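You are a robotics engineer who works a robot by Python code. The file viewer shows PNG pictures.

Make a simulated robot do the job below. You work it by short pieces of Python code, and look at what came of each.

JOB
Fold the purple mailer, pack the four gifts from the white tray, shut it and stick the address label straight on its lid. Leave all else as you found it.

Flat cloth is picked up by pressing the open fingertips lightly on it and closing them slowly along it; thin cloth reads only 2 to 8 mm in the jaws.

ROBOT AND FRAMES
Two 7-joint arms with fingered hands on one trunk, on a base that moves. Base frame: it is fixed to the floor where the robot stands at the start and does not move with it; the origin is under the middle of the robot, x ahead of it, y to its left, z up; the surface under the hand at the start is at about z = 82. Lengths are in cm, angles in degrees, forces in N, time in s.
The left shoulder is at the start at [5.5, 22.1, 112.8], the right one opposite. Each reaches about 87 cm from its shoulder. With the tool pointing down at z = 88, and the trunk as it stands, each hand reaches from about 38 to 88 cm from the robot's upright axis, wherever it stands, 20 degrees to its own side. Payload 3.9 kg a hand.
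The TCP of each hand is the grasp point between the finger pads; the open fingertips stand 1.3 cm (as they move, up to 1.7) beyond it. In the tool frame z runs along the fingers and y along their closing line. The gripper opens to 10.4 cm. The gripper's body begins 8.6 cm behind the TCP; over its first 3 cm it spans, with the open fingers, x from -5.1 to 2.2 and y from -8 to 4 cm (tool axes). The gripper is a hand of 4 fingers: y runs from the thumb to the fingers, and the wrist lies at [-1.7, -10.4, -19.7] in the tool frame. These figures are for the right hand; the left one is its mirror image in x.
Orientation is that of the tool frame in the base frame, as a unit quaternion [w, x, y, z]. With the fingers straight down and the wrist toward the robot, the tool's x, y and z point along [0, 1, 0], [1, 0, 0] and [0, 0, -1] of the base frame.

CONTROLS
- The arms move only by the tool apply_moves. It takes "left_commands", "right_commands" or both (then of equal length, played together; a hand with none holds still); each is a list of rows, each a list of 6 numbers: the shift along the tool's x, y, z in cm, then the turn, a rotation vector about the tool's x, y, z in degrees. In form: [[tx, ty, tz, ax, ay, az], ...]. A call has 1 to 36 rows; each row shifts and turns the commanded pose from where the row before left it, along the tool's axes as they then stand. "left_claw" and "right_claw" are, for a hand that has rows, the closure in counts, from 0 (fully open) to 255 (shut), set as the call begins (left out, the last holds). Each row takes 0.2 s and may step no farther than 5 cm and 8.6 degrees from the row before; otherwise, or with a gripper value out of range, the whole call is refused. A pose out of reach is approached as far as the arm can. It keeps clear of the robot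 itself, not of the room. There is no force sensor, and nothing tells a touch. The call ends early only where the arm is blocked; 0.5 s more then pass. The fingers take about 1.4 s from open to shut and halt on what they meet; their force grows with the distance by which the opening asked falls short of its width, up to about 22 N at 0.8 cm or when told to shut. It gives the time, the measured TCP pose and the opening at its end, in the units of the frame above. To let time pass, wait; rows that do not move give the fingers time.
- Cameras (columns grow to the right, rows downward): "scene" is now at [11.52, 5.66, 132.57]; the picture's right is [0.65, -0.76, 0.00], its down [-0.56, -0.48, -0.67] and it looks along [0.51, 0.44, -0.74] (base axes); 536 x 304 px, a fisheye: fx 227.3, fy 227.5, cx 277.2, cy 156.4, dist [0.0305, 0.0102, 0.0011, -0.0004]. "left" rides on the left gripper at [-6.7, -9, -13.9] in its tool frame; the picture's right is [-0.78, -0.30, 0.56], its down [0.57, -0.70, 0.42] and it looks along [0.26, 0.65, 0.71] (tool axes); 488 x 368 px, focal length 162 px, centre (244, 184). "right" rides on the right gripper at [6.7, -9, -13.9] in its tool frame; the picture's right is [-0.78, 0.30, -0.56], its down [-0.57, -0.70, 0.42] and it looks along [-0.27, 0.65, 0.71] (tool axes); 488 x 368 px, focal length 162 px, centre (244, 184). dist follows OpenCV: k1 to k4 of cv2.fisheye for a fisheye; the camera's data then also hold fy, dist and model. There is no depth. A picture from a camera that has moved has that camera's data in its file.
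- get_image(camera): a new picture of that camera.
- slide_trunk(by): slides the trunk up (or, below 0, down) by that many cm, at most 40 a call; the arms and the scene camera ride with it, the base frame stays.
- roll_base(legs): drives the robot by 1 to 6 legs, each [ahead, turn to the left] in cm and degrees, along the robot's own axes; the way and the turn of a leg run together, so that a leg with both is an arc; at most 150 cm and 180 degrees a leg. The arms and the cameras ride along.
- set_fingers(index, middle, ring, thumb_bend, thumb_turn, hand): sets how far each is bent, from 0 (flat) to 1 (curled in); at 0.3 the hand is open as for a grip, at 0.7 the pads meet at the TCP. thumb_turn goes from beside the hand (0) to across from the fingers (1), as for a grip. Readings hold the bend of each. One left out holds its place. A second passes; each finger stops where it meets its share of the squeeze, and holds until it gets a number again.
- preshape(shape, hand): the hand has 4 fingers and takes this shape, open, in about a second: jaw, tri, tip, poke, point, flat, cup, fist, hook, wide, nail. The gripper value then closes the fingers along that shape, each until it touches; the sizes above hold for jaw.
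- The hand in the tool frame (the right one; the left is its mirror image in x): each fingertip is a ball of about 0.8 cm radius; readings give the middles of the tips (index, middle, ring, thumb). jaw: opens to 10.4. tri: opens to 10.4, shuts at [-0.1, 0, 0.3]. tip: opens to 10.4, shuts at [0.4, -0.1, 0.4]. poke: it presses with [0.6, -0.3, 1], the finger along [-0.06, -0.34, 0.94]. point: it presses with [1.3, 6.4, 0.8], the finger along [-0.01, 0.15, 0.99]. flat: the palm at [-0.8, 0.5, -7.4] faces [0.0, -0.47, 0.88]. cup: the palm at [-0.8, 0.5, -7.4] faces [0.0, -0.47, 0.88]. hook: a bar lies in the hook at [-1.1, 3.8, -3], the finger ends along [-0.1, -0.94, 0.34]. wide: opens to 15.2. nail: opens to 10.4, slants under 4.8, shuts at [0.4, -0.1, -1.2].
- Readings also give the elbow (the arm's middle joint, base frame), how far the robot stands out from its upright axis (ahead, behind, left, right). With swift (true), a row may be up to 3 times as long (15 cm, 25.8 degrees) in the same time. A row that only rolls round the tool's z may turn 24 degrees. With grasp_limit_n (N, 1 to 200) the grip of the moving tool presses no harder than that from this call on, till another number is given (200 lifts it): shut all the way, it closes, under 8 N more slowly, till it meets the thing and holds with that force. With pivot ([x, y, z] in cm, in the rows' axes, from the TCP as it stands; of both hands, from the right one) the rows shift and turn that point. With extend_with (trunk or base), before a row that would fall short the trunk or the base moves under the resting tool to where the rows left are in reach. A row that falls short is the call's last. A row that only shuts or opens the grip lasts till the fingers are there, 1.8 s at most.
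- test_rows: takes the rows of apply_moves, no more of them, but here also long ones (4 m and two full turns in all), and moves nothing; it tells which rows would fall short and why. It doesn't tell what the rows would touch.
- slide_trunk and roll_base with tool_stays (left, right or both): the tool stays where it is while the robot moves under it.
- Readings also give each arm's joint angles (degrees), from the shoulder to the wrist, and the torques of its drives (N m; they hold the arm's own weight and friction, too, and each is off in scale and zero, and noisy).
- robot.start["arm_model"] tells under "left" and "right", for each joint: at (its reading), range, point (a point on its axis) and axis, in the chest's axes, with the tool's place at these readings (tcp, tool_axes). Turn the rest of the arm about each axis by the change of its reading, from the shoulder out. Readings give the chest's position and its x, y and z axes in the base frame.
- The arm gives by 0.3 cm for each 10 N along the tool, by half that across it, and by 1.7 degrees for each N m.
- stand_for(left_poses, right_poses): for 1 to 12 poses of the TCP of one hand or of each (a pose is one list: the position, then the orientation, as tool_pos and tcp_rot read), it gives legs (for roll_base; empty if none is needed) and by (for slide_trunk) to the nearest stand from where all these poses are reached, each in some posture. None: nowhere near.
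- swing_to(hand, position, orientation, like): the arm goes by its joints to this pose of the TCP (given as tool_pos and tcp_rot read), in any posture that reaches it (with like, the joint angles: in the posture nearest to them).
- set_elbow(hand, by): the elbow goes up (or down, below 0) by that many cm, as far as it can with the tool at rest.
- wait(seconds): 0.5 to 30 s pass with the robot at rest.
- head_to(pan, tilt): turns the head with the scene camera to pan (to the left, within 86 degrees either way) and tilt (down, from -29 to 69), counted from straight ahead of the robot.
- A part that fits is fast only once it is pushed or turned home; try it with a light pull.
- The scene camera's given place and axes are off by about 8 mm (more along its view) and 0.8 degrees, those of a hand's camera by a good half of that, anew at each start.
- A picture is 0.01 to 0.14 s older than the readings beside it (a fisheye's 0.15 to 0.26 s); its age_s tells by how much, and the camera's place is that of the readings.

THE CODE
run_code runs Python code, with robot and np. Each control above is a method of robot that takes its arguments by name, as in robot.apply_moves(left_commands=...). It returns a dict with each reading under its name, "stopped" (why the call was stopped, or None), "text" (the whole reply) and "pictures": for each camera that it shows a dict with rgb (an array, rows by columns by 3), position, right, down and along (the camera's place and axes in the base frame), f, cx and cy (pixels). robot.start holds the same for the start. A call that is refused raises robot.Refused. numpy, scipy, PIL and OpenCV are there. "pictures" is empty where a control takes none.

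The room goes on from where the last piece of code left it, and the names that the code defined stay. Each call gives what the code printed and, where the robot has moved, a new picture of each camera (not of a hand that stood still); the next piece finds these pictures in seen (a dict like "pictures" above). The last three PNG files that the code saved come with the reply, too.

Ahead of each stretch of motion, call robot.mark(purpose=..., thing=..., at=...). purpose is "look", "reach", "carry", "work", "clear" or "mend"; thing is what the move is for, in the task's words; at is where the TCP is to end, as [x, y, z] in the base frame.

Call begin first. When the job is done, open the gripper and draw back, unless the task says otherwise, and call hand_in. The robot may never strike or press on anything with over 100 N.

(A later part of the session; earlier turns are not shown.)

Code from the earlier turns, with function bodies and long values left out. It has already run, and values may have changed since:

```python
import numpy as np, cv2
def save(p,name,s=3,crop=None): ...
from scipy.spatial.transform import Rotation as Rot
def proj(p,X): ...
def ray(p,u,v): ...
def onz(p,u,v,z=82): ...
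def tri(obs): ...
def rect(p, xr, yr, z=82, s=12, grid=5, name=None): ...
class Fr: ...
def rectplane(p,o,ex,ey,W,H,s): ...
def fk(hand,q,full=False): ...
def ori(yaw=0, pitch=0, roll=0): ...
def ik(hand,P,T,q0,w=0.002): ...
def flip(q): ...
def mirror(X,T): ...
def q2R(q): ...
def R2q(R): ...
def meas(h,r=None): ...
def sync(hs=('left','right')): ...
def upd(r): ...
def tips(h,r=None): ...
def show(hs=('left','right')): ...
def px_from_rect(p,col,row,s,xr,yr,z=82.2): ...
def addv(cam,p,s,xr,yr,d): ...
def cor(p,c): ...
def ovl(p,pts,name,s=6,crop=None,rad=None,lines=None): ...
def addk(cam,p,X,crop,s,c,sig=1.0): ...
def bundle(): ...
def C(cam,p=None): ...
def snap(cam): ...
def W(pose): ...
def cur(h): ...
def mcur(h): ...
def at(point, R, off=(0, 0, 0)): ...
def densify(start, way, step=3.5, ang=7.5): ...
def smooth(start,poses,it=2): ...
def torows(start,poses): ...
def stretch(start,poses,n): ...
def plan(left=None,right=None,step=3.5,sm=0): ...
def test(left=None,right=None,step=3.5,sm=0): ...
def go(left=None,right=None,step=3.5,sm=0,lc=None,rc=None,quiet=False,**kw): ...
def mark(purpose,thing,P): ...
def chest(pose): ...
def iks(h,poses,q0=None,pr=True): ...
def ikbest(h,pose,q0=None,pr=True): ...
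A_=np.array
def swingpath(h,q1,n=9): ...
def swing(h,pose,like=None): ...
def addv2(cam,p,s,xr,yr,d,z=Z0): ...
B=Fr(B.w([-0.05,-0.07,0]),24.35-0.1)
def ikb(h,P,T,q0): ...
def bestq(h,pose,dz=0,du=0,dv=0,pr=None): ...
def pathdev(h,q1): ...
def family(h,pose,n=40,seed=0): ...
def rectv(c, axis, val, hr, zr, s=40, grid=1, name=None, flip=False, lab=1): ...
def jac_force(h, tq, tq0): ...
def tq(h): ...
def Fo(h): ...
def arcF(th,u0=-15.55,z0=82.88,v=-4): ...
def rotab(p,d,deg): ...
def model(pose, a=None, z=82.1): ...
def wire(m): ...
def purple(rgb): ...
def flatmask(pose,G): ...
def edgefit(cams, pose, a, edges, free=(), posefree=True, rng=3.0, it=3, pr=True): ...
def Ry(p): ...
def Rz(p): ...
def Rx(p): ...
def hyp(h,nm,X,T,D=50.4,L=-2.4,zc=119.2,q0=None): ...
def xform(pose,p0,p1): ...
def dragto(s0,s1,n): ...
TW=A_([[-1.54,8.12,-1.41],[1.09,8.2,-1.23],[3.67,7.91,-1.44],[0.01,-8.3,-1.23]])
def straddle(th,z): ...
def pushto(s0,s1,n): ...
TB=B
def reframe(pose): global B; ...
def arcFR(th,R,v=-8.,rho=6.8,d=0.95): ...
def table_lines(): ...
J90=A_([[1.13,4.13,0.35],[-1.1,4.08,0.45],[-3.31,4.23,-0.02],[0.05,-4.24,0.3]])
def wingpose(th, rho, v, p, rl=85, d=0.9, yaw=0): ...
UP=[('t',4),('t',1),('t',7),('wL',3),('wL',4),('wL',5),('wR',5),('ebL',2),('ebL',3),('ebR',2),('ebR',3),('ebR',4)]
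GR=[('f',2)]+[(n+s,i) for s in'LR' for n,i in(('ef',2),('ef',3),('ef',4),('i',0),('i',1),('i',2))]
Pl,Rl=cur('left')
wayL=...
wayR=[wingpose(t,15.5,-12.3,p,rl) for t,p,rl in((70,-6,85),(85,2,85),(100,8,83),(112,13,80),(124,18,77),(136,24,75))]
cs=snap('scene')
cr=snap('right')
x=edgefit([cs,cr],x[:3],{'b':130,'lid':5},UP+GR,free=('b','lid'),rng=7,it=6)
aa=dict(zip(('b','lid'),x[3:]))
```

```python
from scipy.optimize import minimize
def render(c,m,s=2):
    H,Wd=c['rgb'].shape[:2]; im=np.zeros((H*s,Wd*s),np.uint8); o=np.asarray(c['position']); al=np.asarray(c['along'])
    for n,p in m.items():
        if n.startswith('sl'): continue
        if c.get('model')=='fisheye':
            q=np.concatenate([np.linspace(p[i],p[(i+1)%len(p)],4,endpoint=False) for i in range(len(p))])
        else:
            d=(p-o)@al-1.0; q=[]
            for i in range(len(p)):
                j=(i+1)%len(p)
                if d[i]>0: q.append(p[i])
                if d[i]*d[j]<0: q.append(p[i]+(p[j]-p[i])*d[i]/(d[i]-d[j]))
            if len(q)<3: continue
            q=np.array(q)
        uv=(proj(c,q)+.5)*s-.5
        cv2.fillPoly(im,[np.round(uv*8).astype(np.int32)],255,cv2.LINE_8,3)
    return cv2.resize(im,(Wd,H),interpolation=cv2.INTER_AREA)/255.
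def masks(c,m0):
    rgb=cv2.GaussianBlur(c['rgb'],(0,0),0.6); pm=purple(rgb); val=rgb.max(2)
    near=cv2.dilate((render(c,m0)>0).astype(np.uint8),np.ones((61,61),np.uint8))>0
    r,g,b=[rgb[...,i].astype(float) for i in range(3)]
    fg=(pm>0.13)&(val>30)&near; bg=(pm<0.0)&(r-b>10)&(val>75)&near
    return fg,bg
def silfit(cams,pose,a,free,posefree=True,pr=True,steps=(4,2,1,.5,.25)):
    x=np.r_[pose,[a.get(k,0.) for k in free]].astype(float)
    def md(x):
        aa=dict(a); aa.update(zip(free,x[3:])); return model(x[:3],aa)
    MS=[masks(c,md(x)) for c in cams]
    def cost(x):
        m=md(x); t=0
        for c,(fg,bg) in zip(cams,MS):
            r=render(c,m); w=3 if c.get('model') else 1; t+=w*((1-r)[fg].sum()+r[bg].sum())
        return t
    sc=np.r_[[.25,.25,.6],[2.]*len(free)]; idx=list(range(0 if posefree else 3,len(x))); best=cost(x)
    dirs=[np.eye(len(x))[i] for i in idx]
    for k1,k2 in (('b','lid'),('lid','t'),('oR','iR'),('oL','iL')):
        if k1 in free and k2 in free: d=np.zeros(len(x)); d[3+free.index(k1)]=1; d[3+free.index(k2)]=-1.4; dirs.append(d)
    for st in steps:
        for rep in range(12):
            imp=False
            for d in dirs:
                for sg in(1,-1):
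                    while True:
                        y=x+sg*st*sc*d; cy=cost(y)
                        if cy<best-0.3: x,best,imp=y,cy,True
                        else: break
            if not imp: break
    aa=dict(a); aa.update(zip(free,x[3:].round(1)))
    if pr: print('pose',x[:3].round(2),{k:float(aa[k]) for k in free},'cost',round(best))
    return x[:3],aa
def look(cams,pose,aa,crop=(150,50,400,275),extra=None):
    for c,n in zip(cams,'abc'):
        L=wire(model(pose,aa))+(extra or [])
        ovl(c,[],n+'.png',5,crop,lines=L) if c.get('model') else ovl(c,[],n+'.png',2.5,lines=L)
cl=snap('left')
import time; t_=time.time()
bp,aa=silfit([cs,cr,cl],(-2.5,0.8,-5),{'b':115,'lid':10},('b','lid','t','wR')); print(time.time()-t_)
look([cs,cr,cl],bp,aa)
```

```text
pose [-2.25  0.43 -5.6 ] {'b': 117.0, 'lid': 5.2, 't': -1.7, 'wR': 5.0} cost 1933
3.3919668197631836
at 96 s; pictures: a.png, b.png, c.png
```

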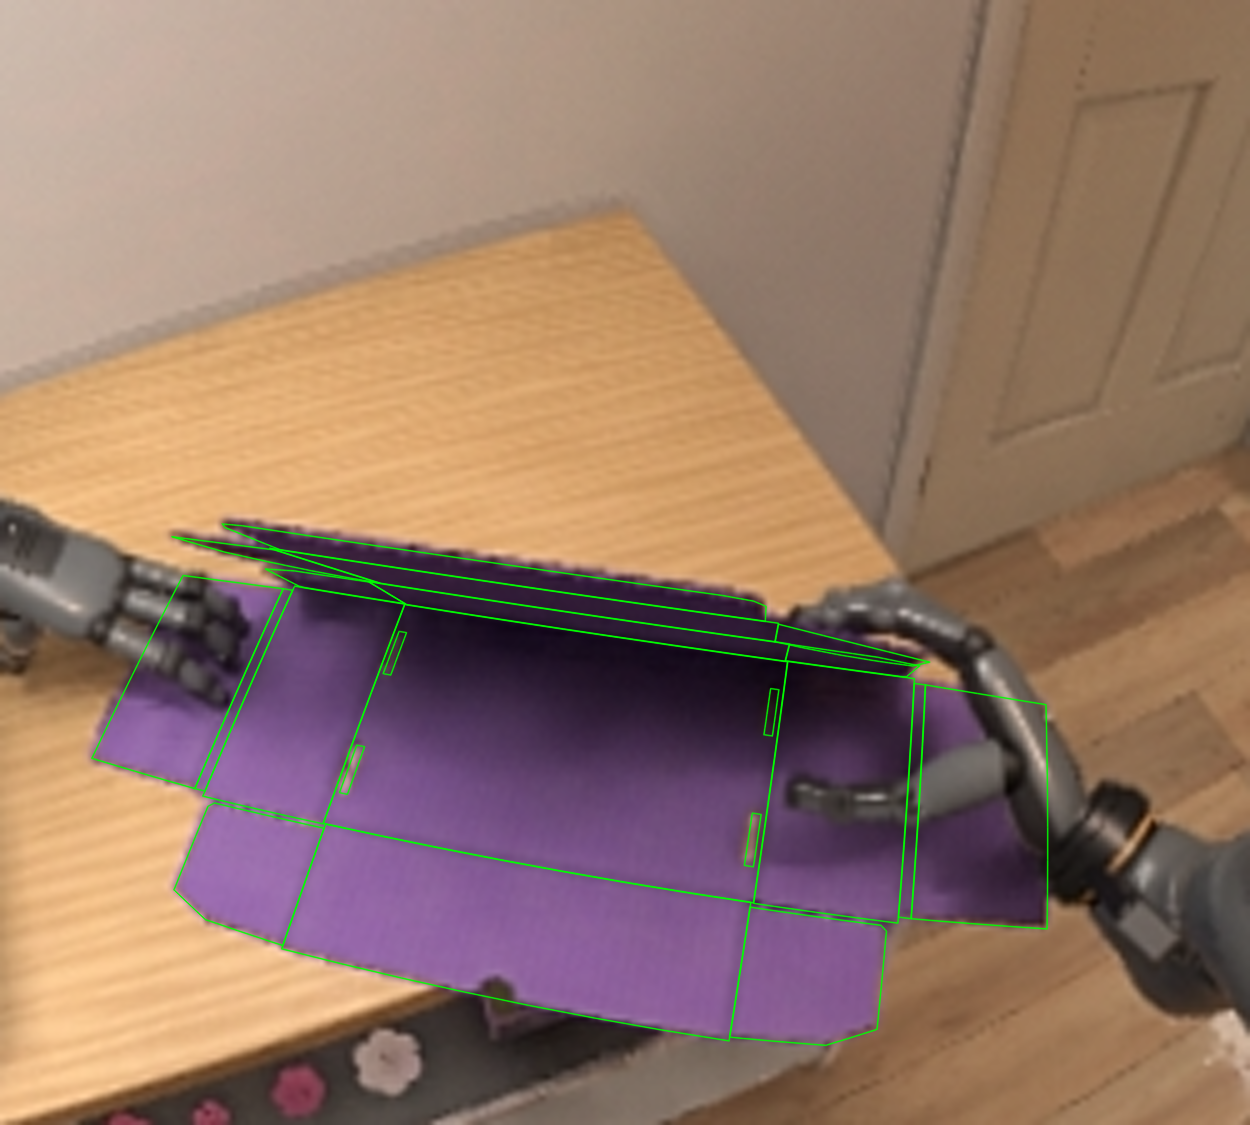

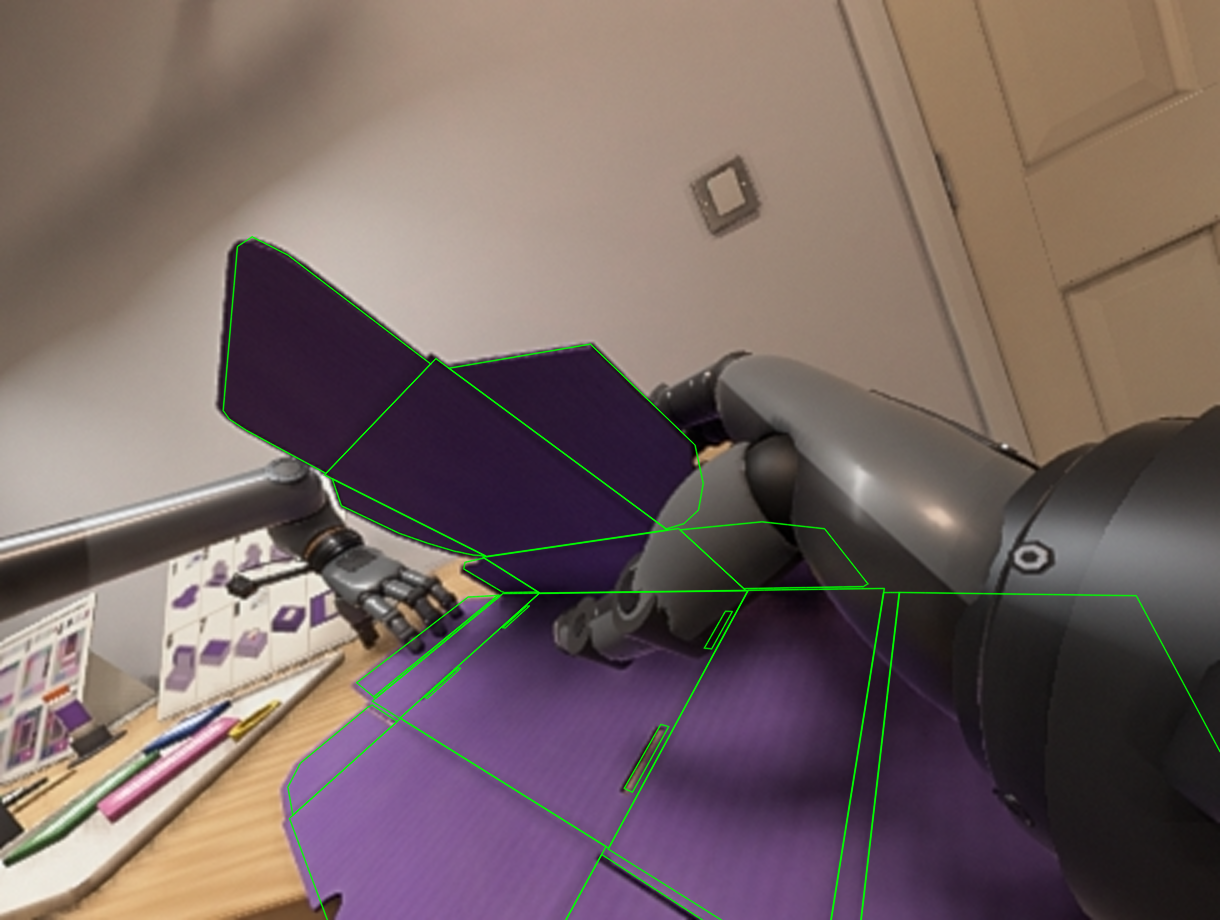

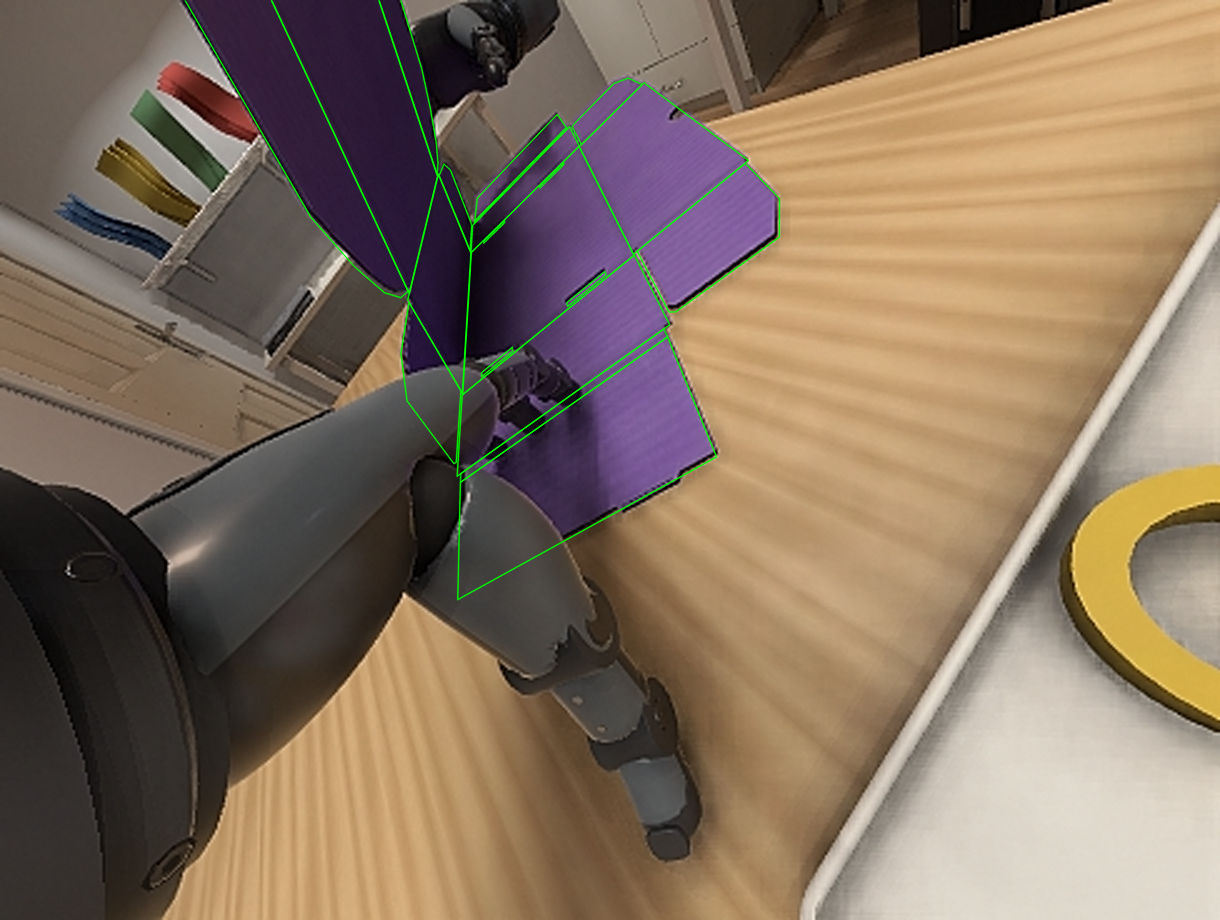

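```python
reframe(bp); show()
Pl,Rl=cur('left'); 
Rl2=Rl@Rx(0); Rl2=Rot.from_rotvec(np.radians(2)*np.cross(Rl[:,1],[0,0,-1.])).as_matrix()@Rl
print((TW@Rl2.T)[:,2],(TW@Rl.T)[:,2])
wayR=[wingpose(t,r,-12.3,p,rl) for t,r,p,rl in((128,15.8,25,76),(138,16.2,28,75),(146,16.5,31,75),(152,16.5,33,75))]
print(wayR[-1][0]+np.vstack([J90,[-1.7,-10.4,-19.7],[-5,-6,-12]])@wayR[-1][1].T)
test(right=wayR)
mark('work','back wall of the purple mailer',wayR[-1][0])
go(left=[(Pl-[0,0,0.35],Rl2)],quiet=True)
go(right=wayR,step=2)
cs=snap('scene'); cr=snap('right'); cl=snap('left')
bp,aa=silfit([cs,cr,cl],(0,0,0),{'b':145,'lid':8},('b','lid','t','wR'))
look([cs,cr,cl],bp,aa)
```

```text
left tcp(B) [-1.59 29.72 81.32] err [ 0.08 -0.13  0.42] 1.3 w 15.19 q [ 31  63 -35  84 108 -79 -85] bend [0.14, 0.15, 0.13, 0.0, 0.96]
   tips(B) [[-2.0, 21.34, 82.96], [0.53, 21.57, 82.83], [3.15, 21.95, 83.18], [-2.63, 38.09, 82.66]]
right tcp(B) [ -1.47 -13.52  92.24] err [-0.09  0.03  0.26] 0.3 w 6.67 q [-30  31  -9 132 110 -24 -22] bend [0.45, 0.44, 0.43, 0.44, 0.99]
   tips(B) [[1.8, -12.53, 94.84], [2.86, -12.96, 92.94], [3.84, -13.84, 91.1], [-5.21, -13.62, 90.51]]
t 95.8 chest [8.15, 1.68, 119.24]
[1.13 0.94 1.16 1.52] [1.41 1.23 1.44 1.23]
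[[ -5.31 -12.3   92.36]
 [ -4.17 -12.78  90.5 ]
 [ -2.95 -13.81  88.9 ]
 [-11.77 -12.63  86.94]
 [-18.84 -32.4   86.5 ]
 [-12.32 -25.82  84.56]]
4 rows: every row is in reach
right fingertips at the last pose, as now bent (base frame): [[47.0, -2.1, 92.4], [48.1, -2.9, 90.7], [49.1, -4.0, 89.1], [40.6, -1.4, 87.1]]
right tcp(B) [ -8.36 -13.    89.64] err [-0.13 -0.07  0.37] 0.7 w 6.75 q [-46  12  -8 132 118 -38 -54] bend [0.44, 0.44, 0.42, 0.44, 0.99]
   tips(B) [[-5.47, -12.35, 92.75], [-4.18, -12.93, 90.97], [-2.85, -13.84, 89.51], [-11.76, -12.71, 87.33]]
t 98.4 chest [8.09, 1.62, 119.17]
pose [-1.44 -0.31 -4.2 ] {'b': 140.0, 'lid': 4.0, 't': 4.0, 'wR': 13.0} cost 2379
at 99 s; pictures: scene, right, a.png, b.png, c.png
```

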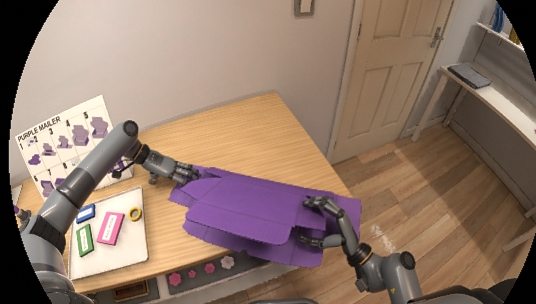

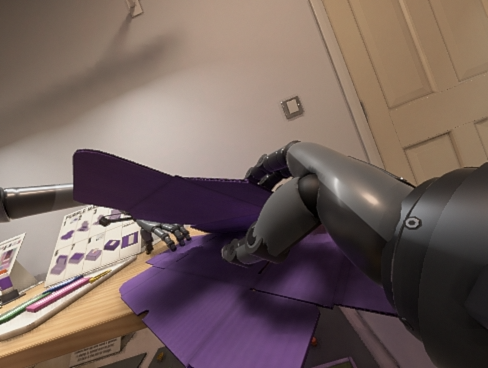

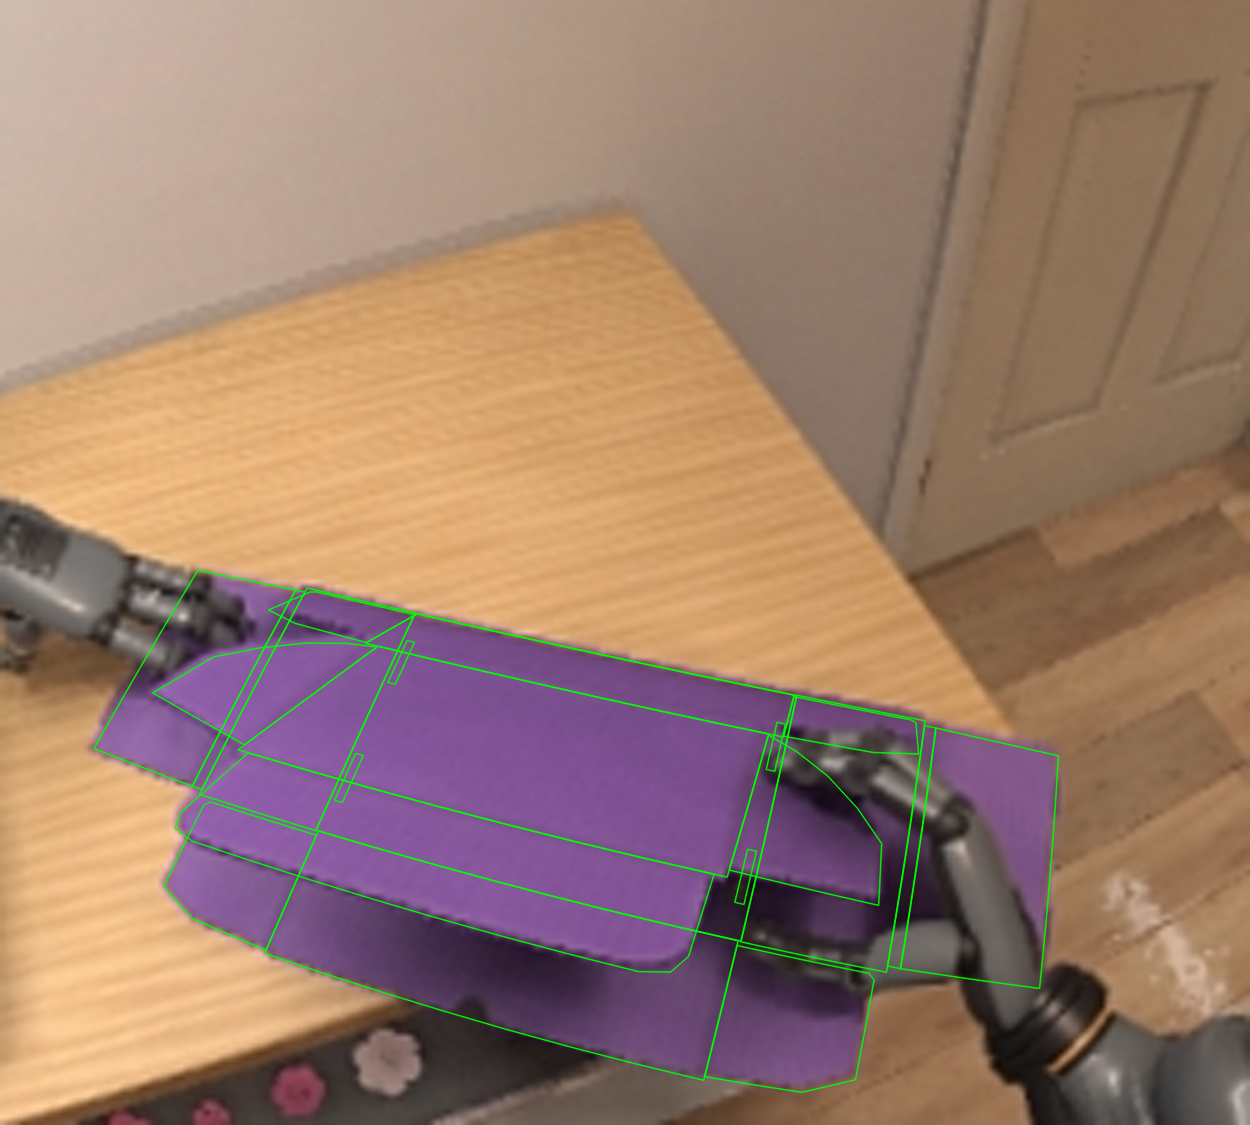

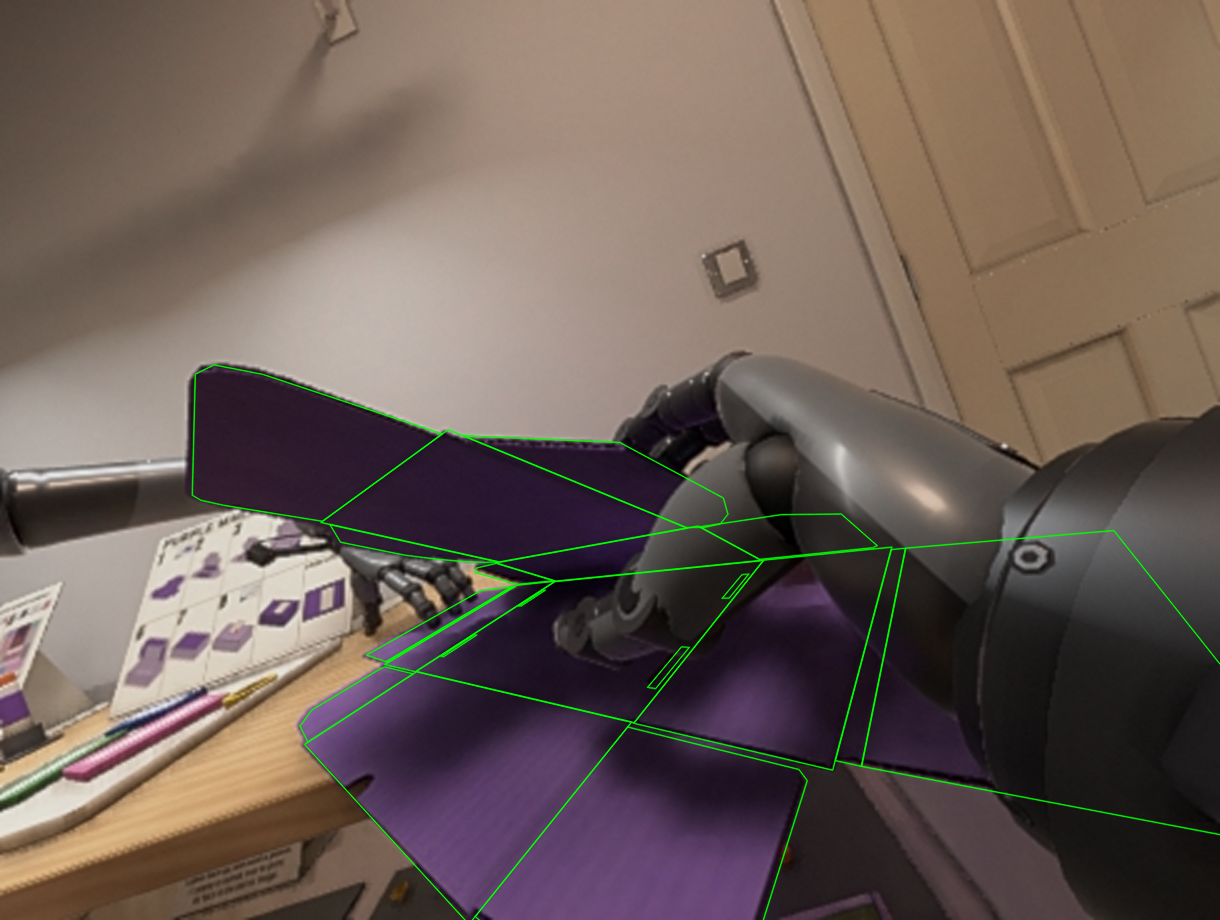

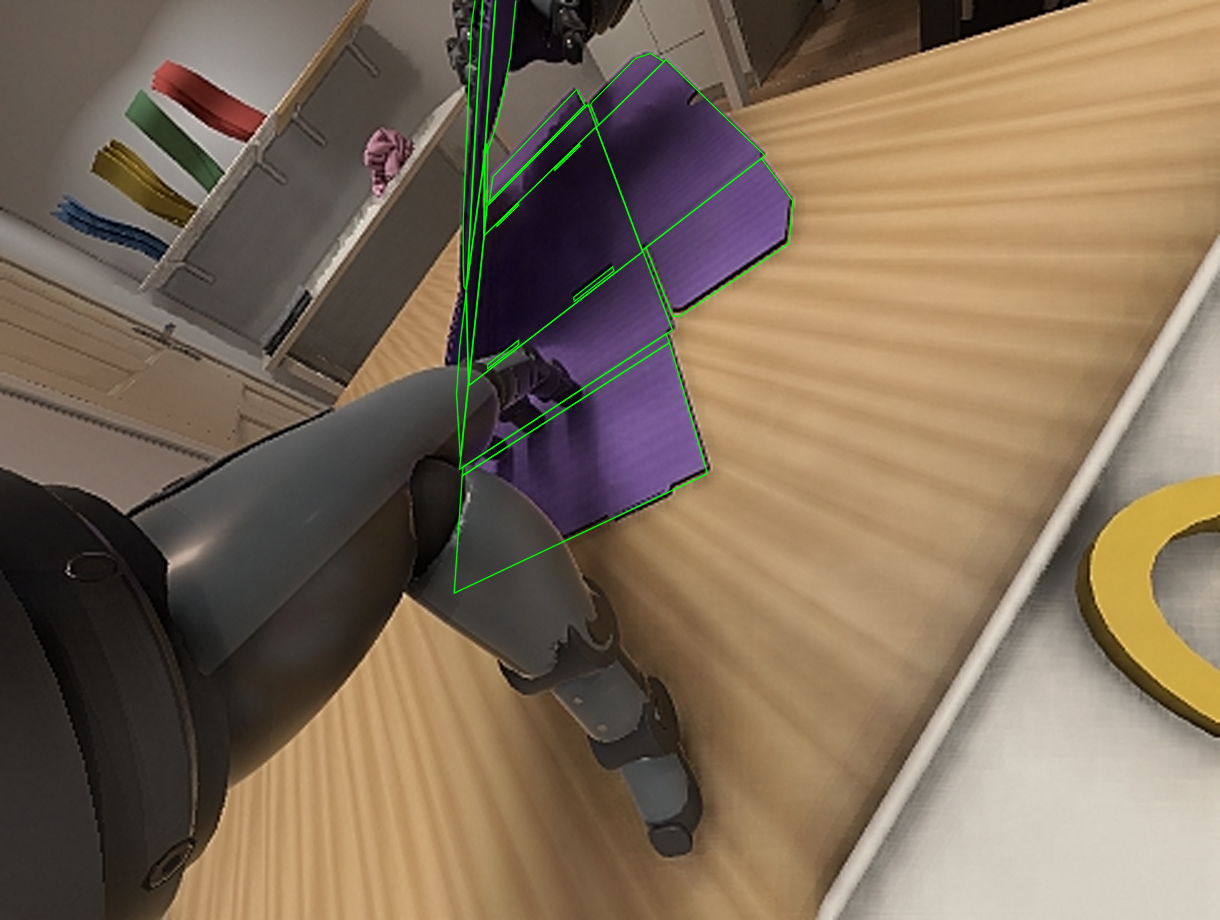

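```python
reframe(bp); print('box in table frame',TB.l(B.o),B.a-TB.a,table_lines())
wayR=[wingpose(t,r,-12.6,p,rl) for t,r,p,rl in((132,16,27,76),(120,16,20,78),(105,16,12,81),(90,16,4,85),(78,16,-2,85))]
mark('clear','back wall of the purple mailer',wayR[-1][0])
go(right=wayR,step=3)
cs=snap('scene'); cr=snap('right'); cl=snap('left')
bp,aa=silfit([cs,cr,cl],(0,0,0),{'b':85,'lid':2},('b','lid','t','wR'))
look([cs,cr,cl],bp,aa,extra=table_lines())
```

```text
box in table frame [-8.37 -5.83  0.  ] -37.947554557888864 [array([[-35.93,  30.1 ,  82.  ],
       [  7.73, -25.89,  82.  ],
       [ 54.41,  10.52,  82.  ]])]
right tcp(B) [  7.74 -13.01  96.73] err [-0.22  0.04  0.12] 0.4 w 6.75 q [ -5  71 -24 134 142  13   3] bend [0.44, 0.44, 0.44, 0.44, 0.99]
   tips(B) [[11.9, -12.52, 97.69], [11.92, -12.7, 95.42], [11.73, -13.28, 93.34], [3.63, -12.75, 96.87]]
t 101.9 chest [8.0, 1.61, 119.3]
pose [0.   0.12 0.  ] {'b': 79.5, 'lid': 0.1, 't': -1.5, 'wR': 2.5} cost 1862
at 102 s; pictures: scene, right, a.png, b.png, c.png
```

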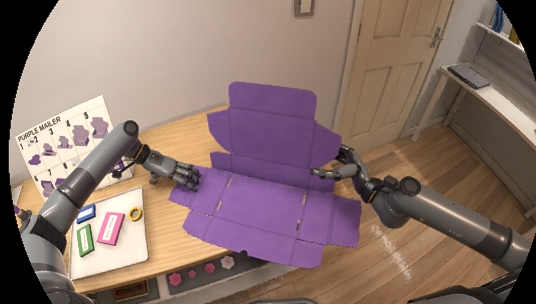

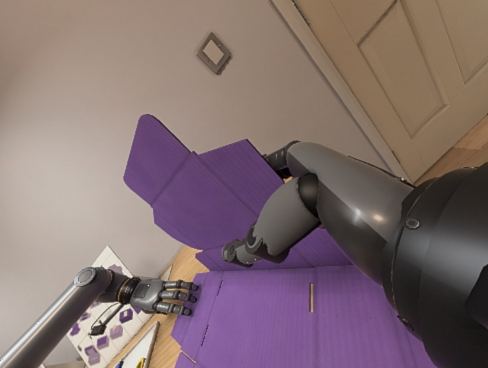

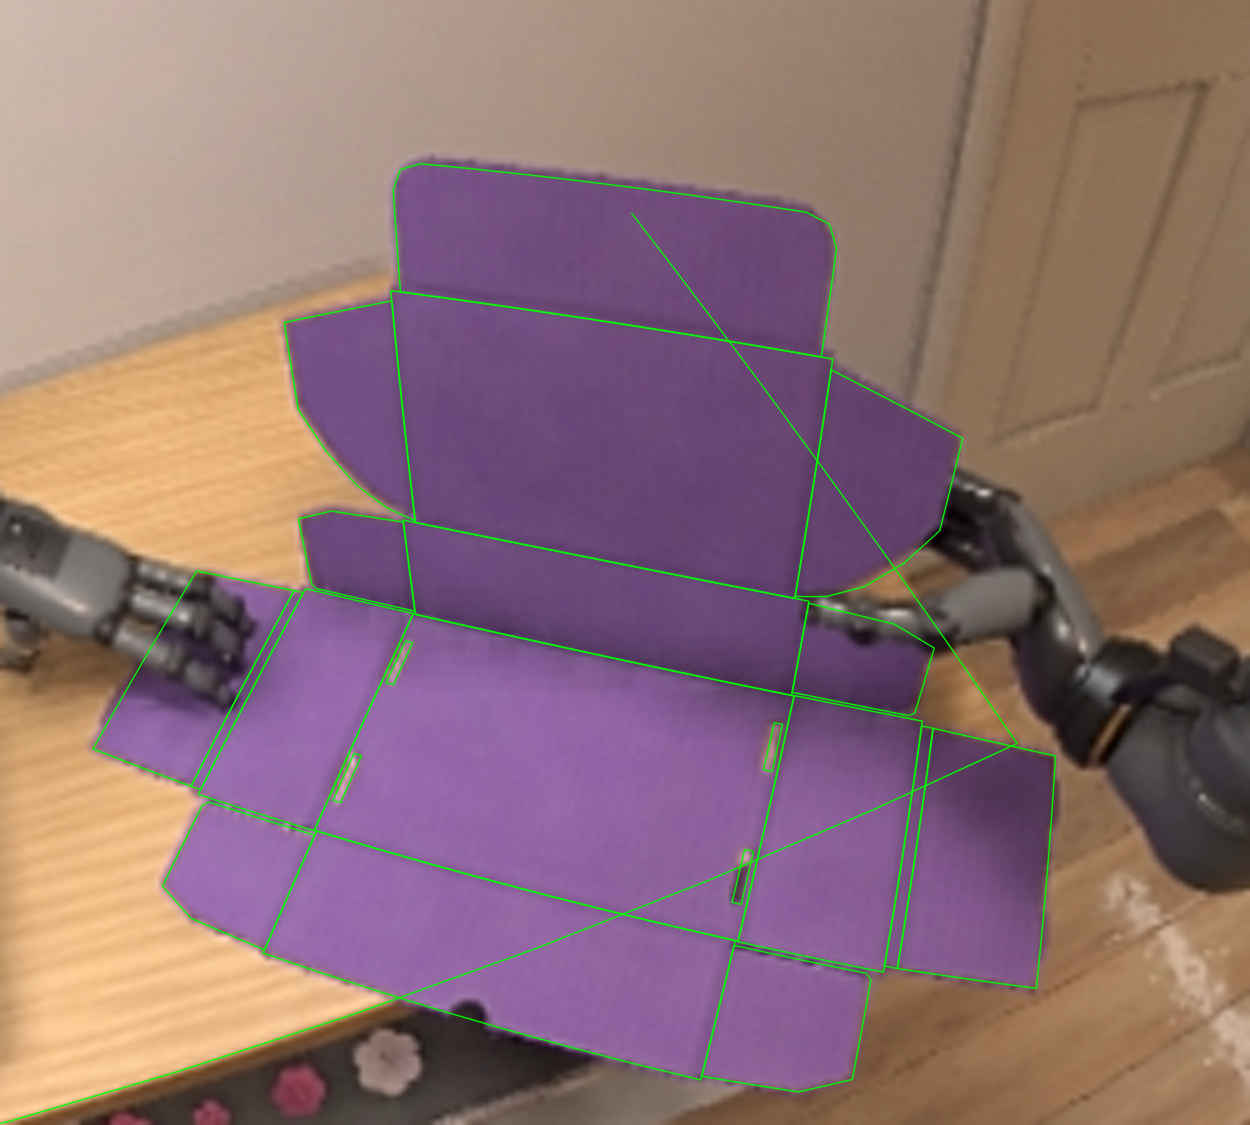

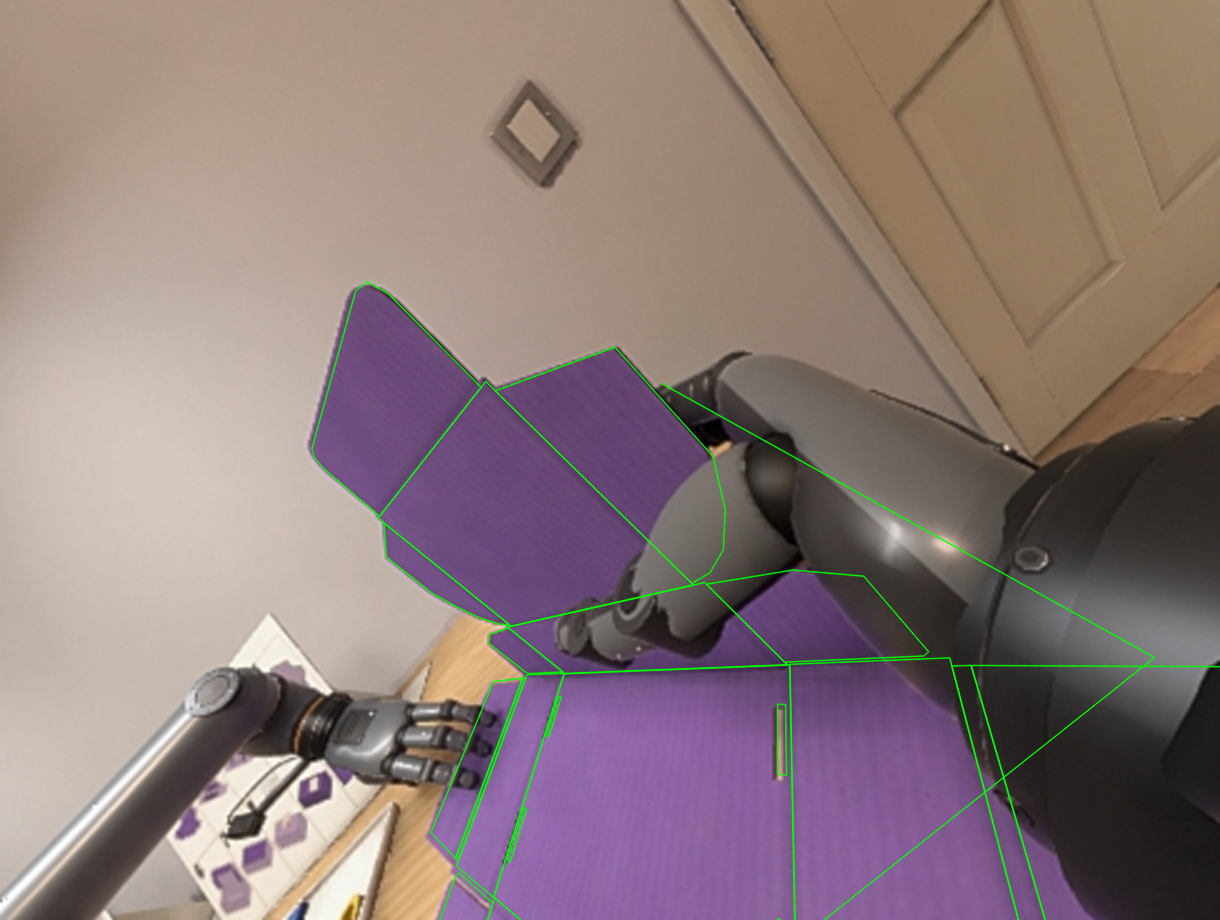

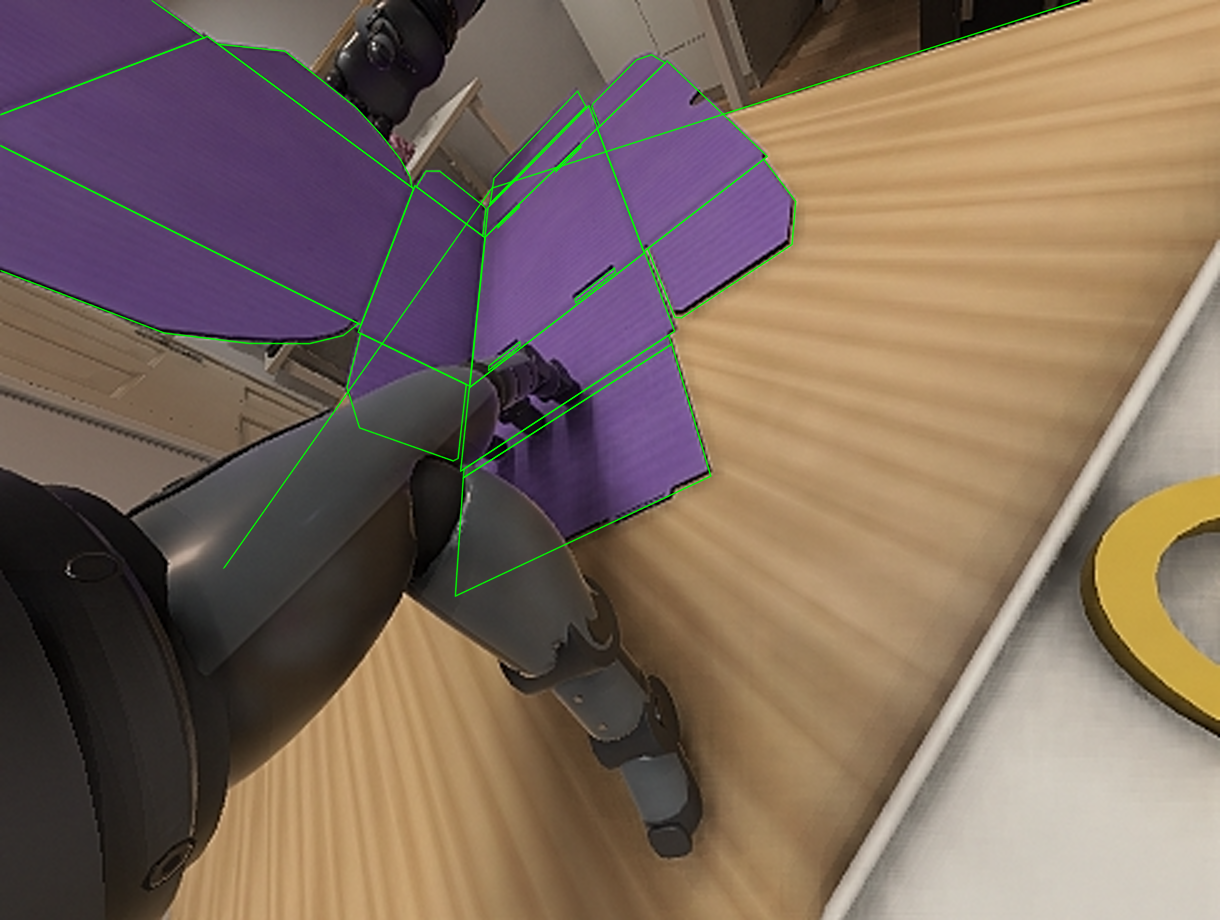

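```python
go(right=[wingpose(t,16,-12.6,p) for t,p in((68,-8),(58,-14))],step=3)
cs=snap('scene'); cr=snap('right'); cl=snap('left')
bp,aa=silfit([cs,cr,cl],(0,0.1,0),{'b':66,'lid':0},('b','lid','t','wR'))
look([cs,cr],bp,aa)
```

```text
right tcp(B) [ 12.77 -12.98  95.28] err [-0.12  0.07  0.15] 0.4 w 6.75 q [ 16  78 -41 125 153  12  15] bend [0.44, 0.44, 0.44, 0.44, 0.99]
   tips(B) [[17.05, -12.5, 95.34], [16.58, -12.67, 93.11], [15.96, -13.25, 91.12], [8.79, -12.7, 96.28]]
t 102.9 chest [8.18, 1.47, 119.3]
pose [-0.06  0.04 -0.15] {'b': 61.0, 'lid': -1.2, 't': 1.6, 'wR': 2.5} cost 1758
at 103 s; pictures: scene, right, a.png, b.png
```

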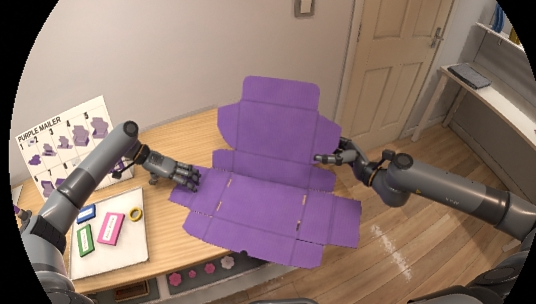

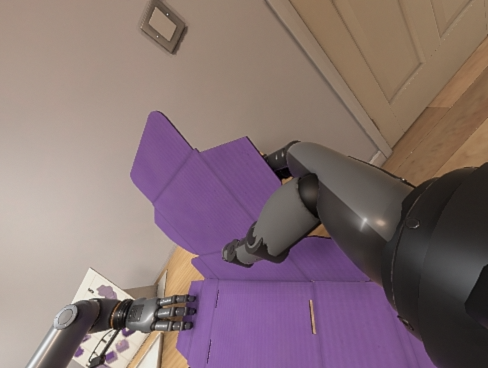

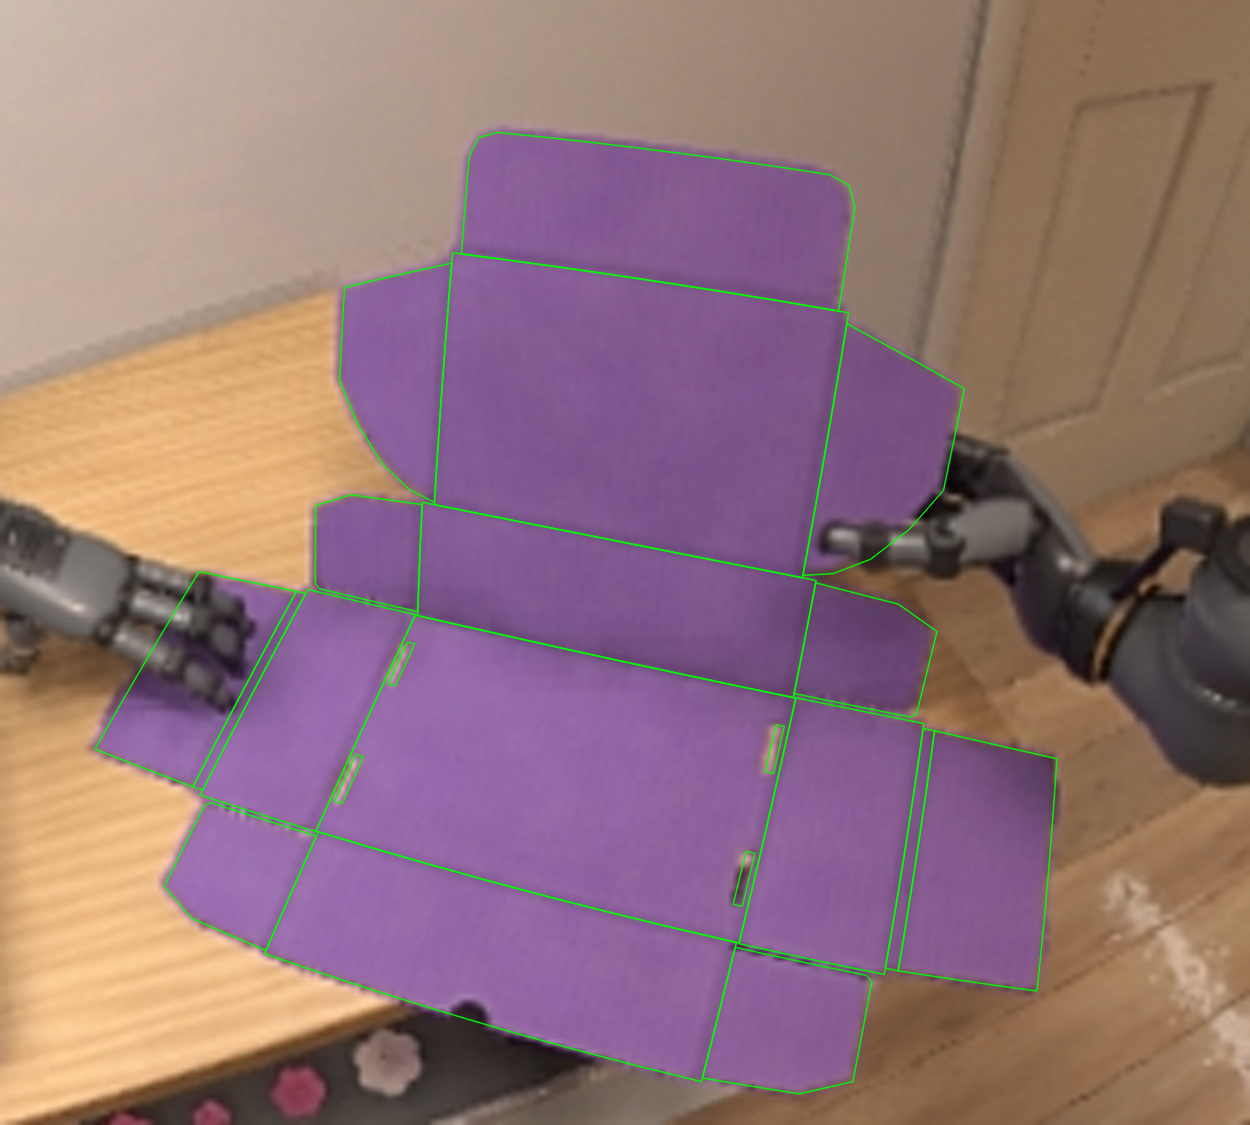

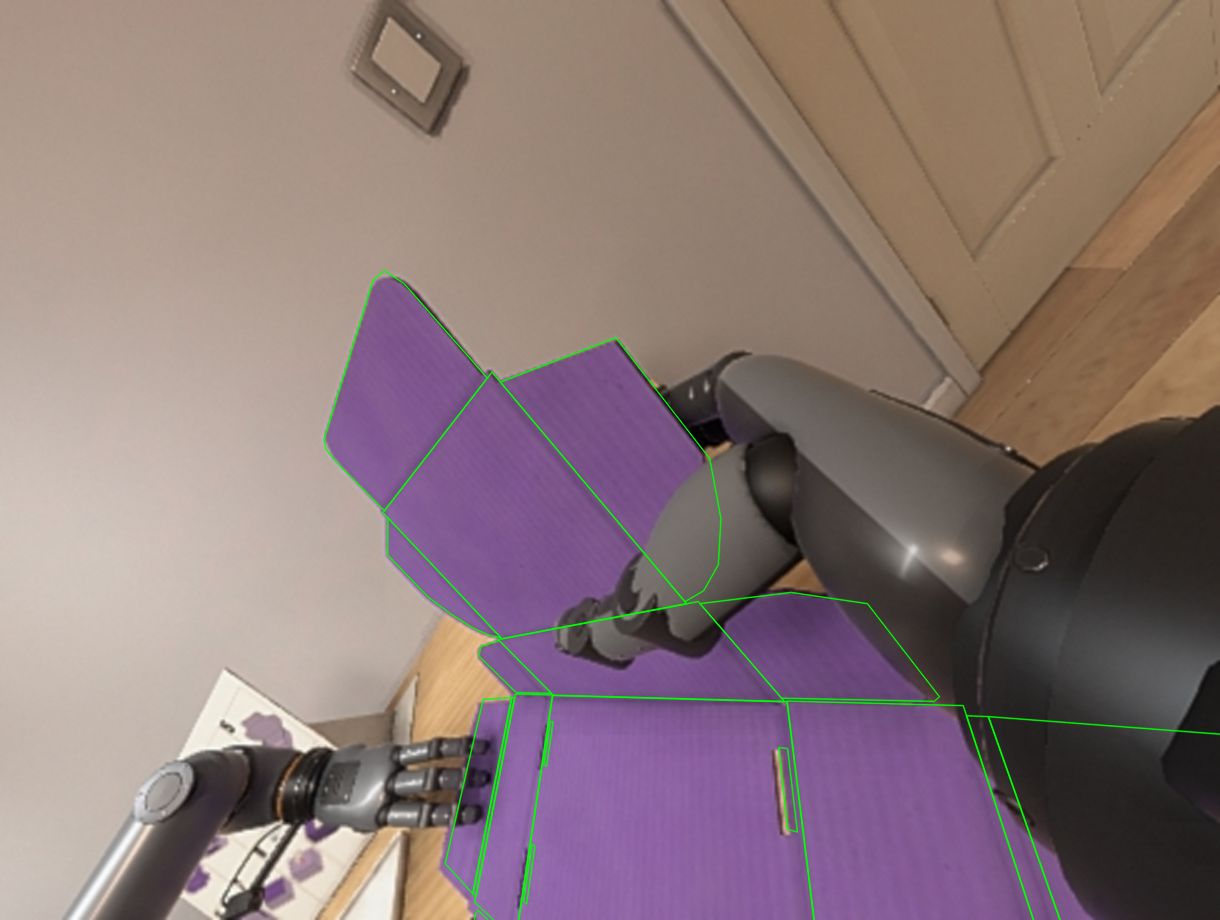

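```python
go(right=[wingpose(t,r,v,p) for t,r,v,p in((48,16,-12.6,-20),(38,16.3,-12.8,-26))],step=3)
cs=snap('scene'); cr=snap('right'); cl=snap('left')
bp,aa=silfit([cs,cr,cl],(0,0.1,0),{'b':48,'lid':0},('b','lid','t','wR'))
look([cs,cr],bp,aa)
```

```text
right tcp(B) [ 17.2  -13.19  92.52] err [0.07 0.05 0.27] 0.2 w 6.75 q [ 36  78 -59 115 157   6  27] bend [0.44, 0.44, 0.44, 0.44, 0.99]
   tips(B) [[21.39, -12.7, 91.7], [20.48, -12.88, 89.61], [19.46, -13.47, 87.8], [13.51, -12.93, 94.32]]
t 103.8 chest [8.07, 1.54, 119.3]
pose [ 0.   -0.02  0.15] {'b': 60.5, 'lid': -0.1, 't': -1.7, 'wR': 2.0} cost 1452
at 104 s; pictures: scene, right, a.png, b.png
```

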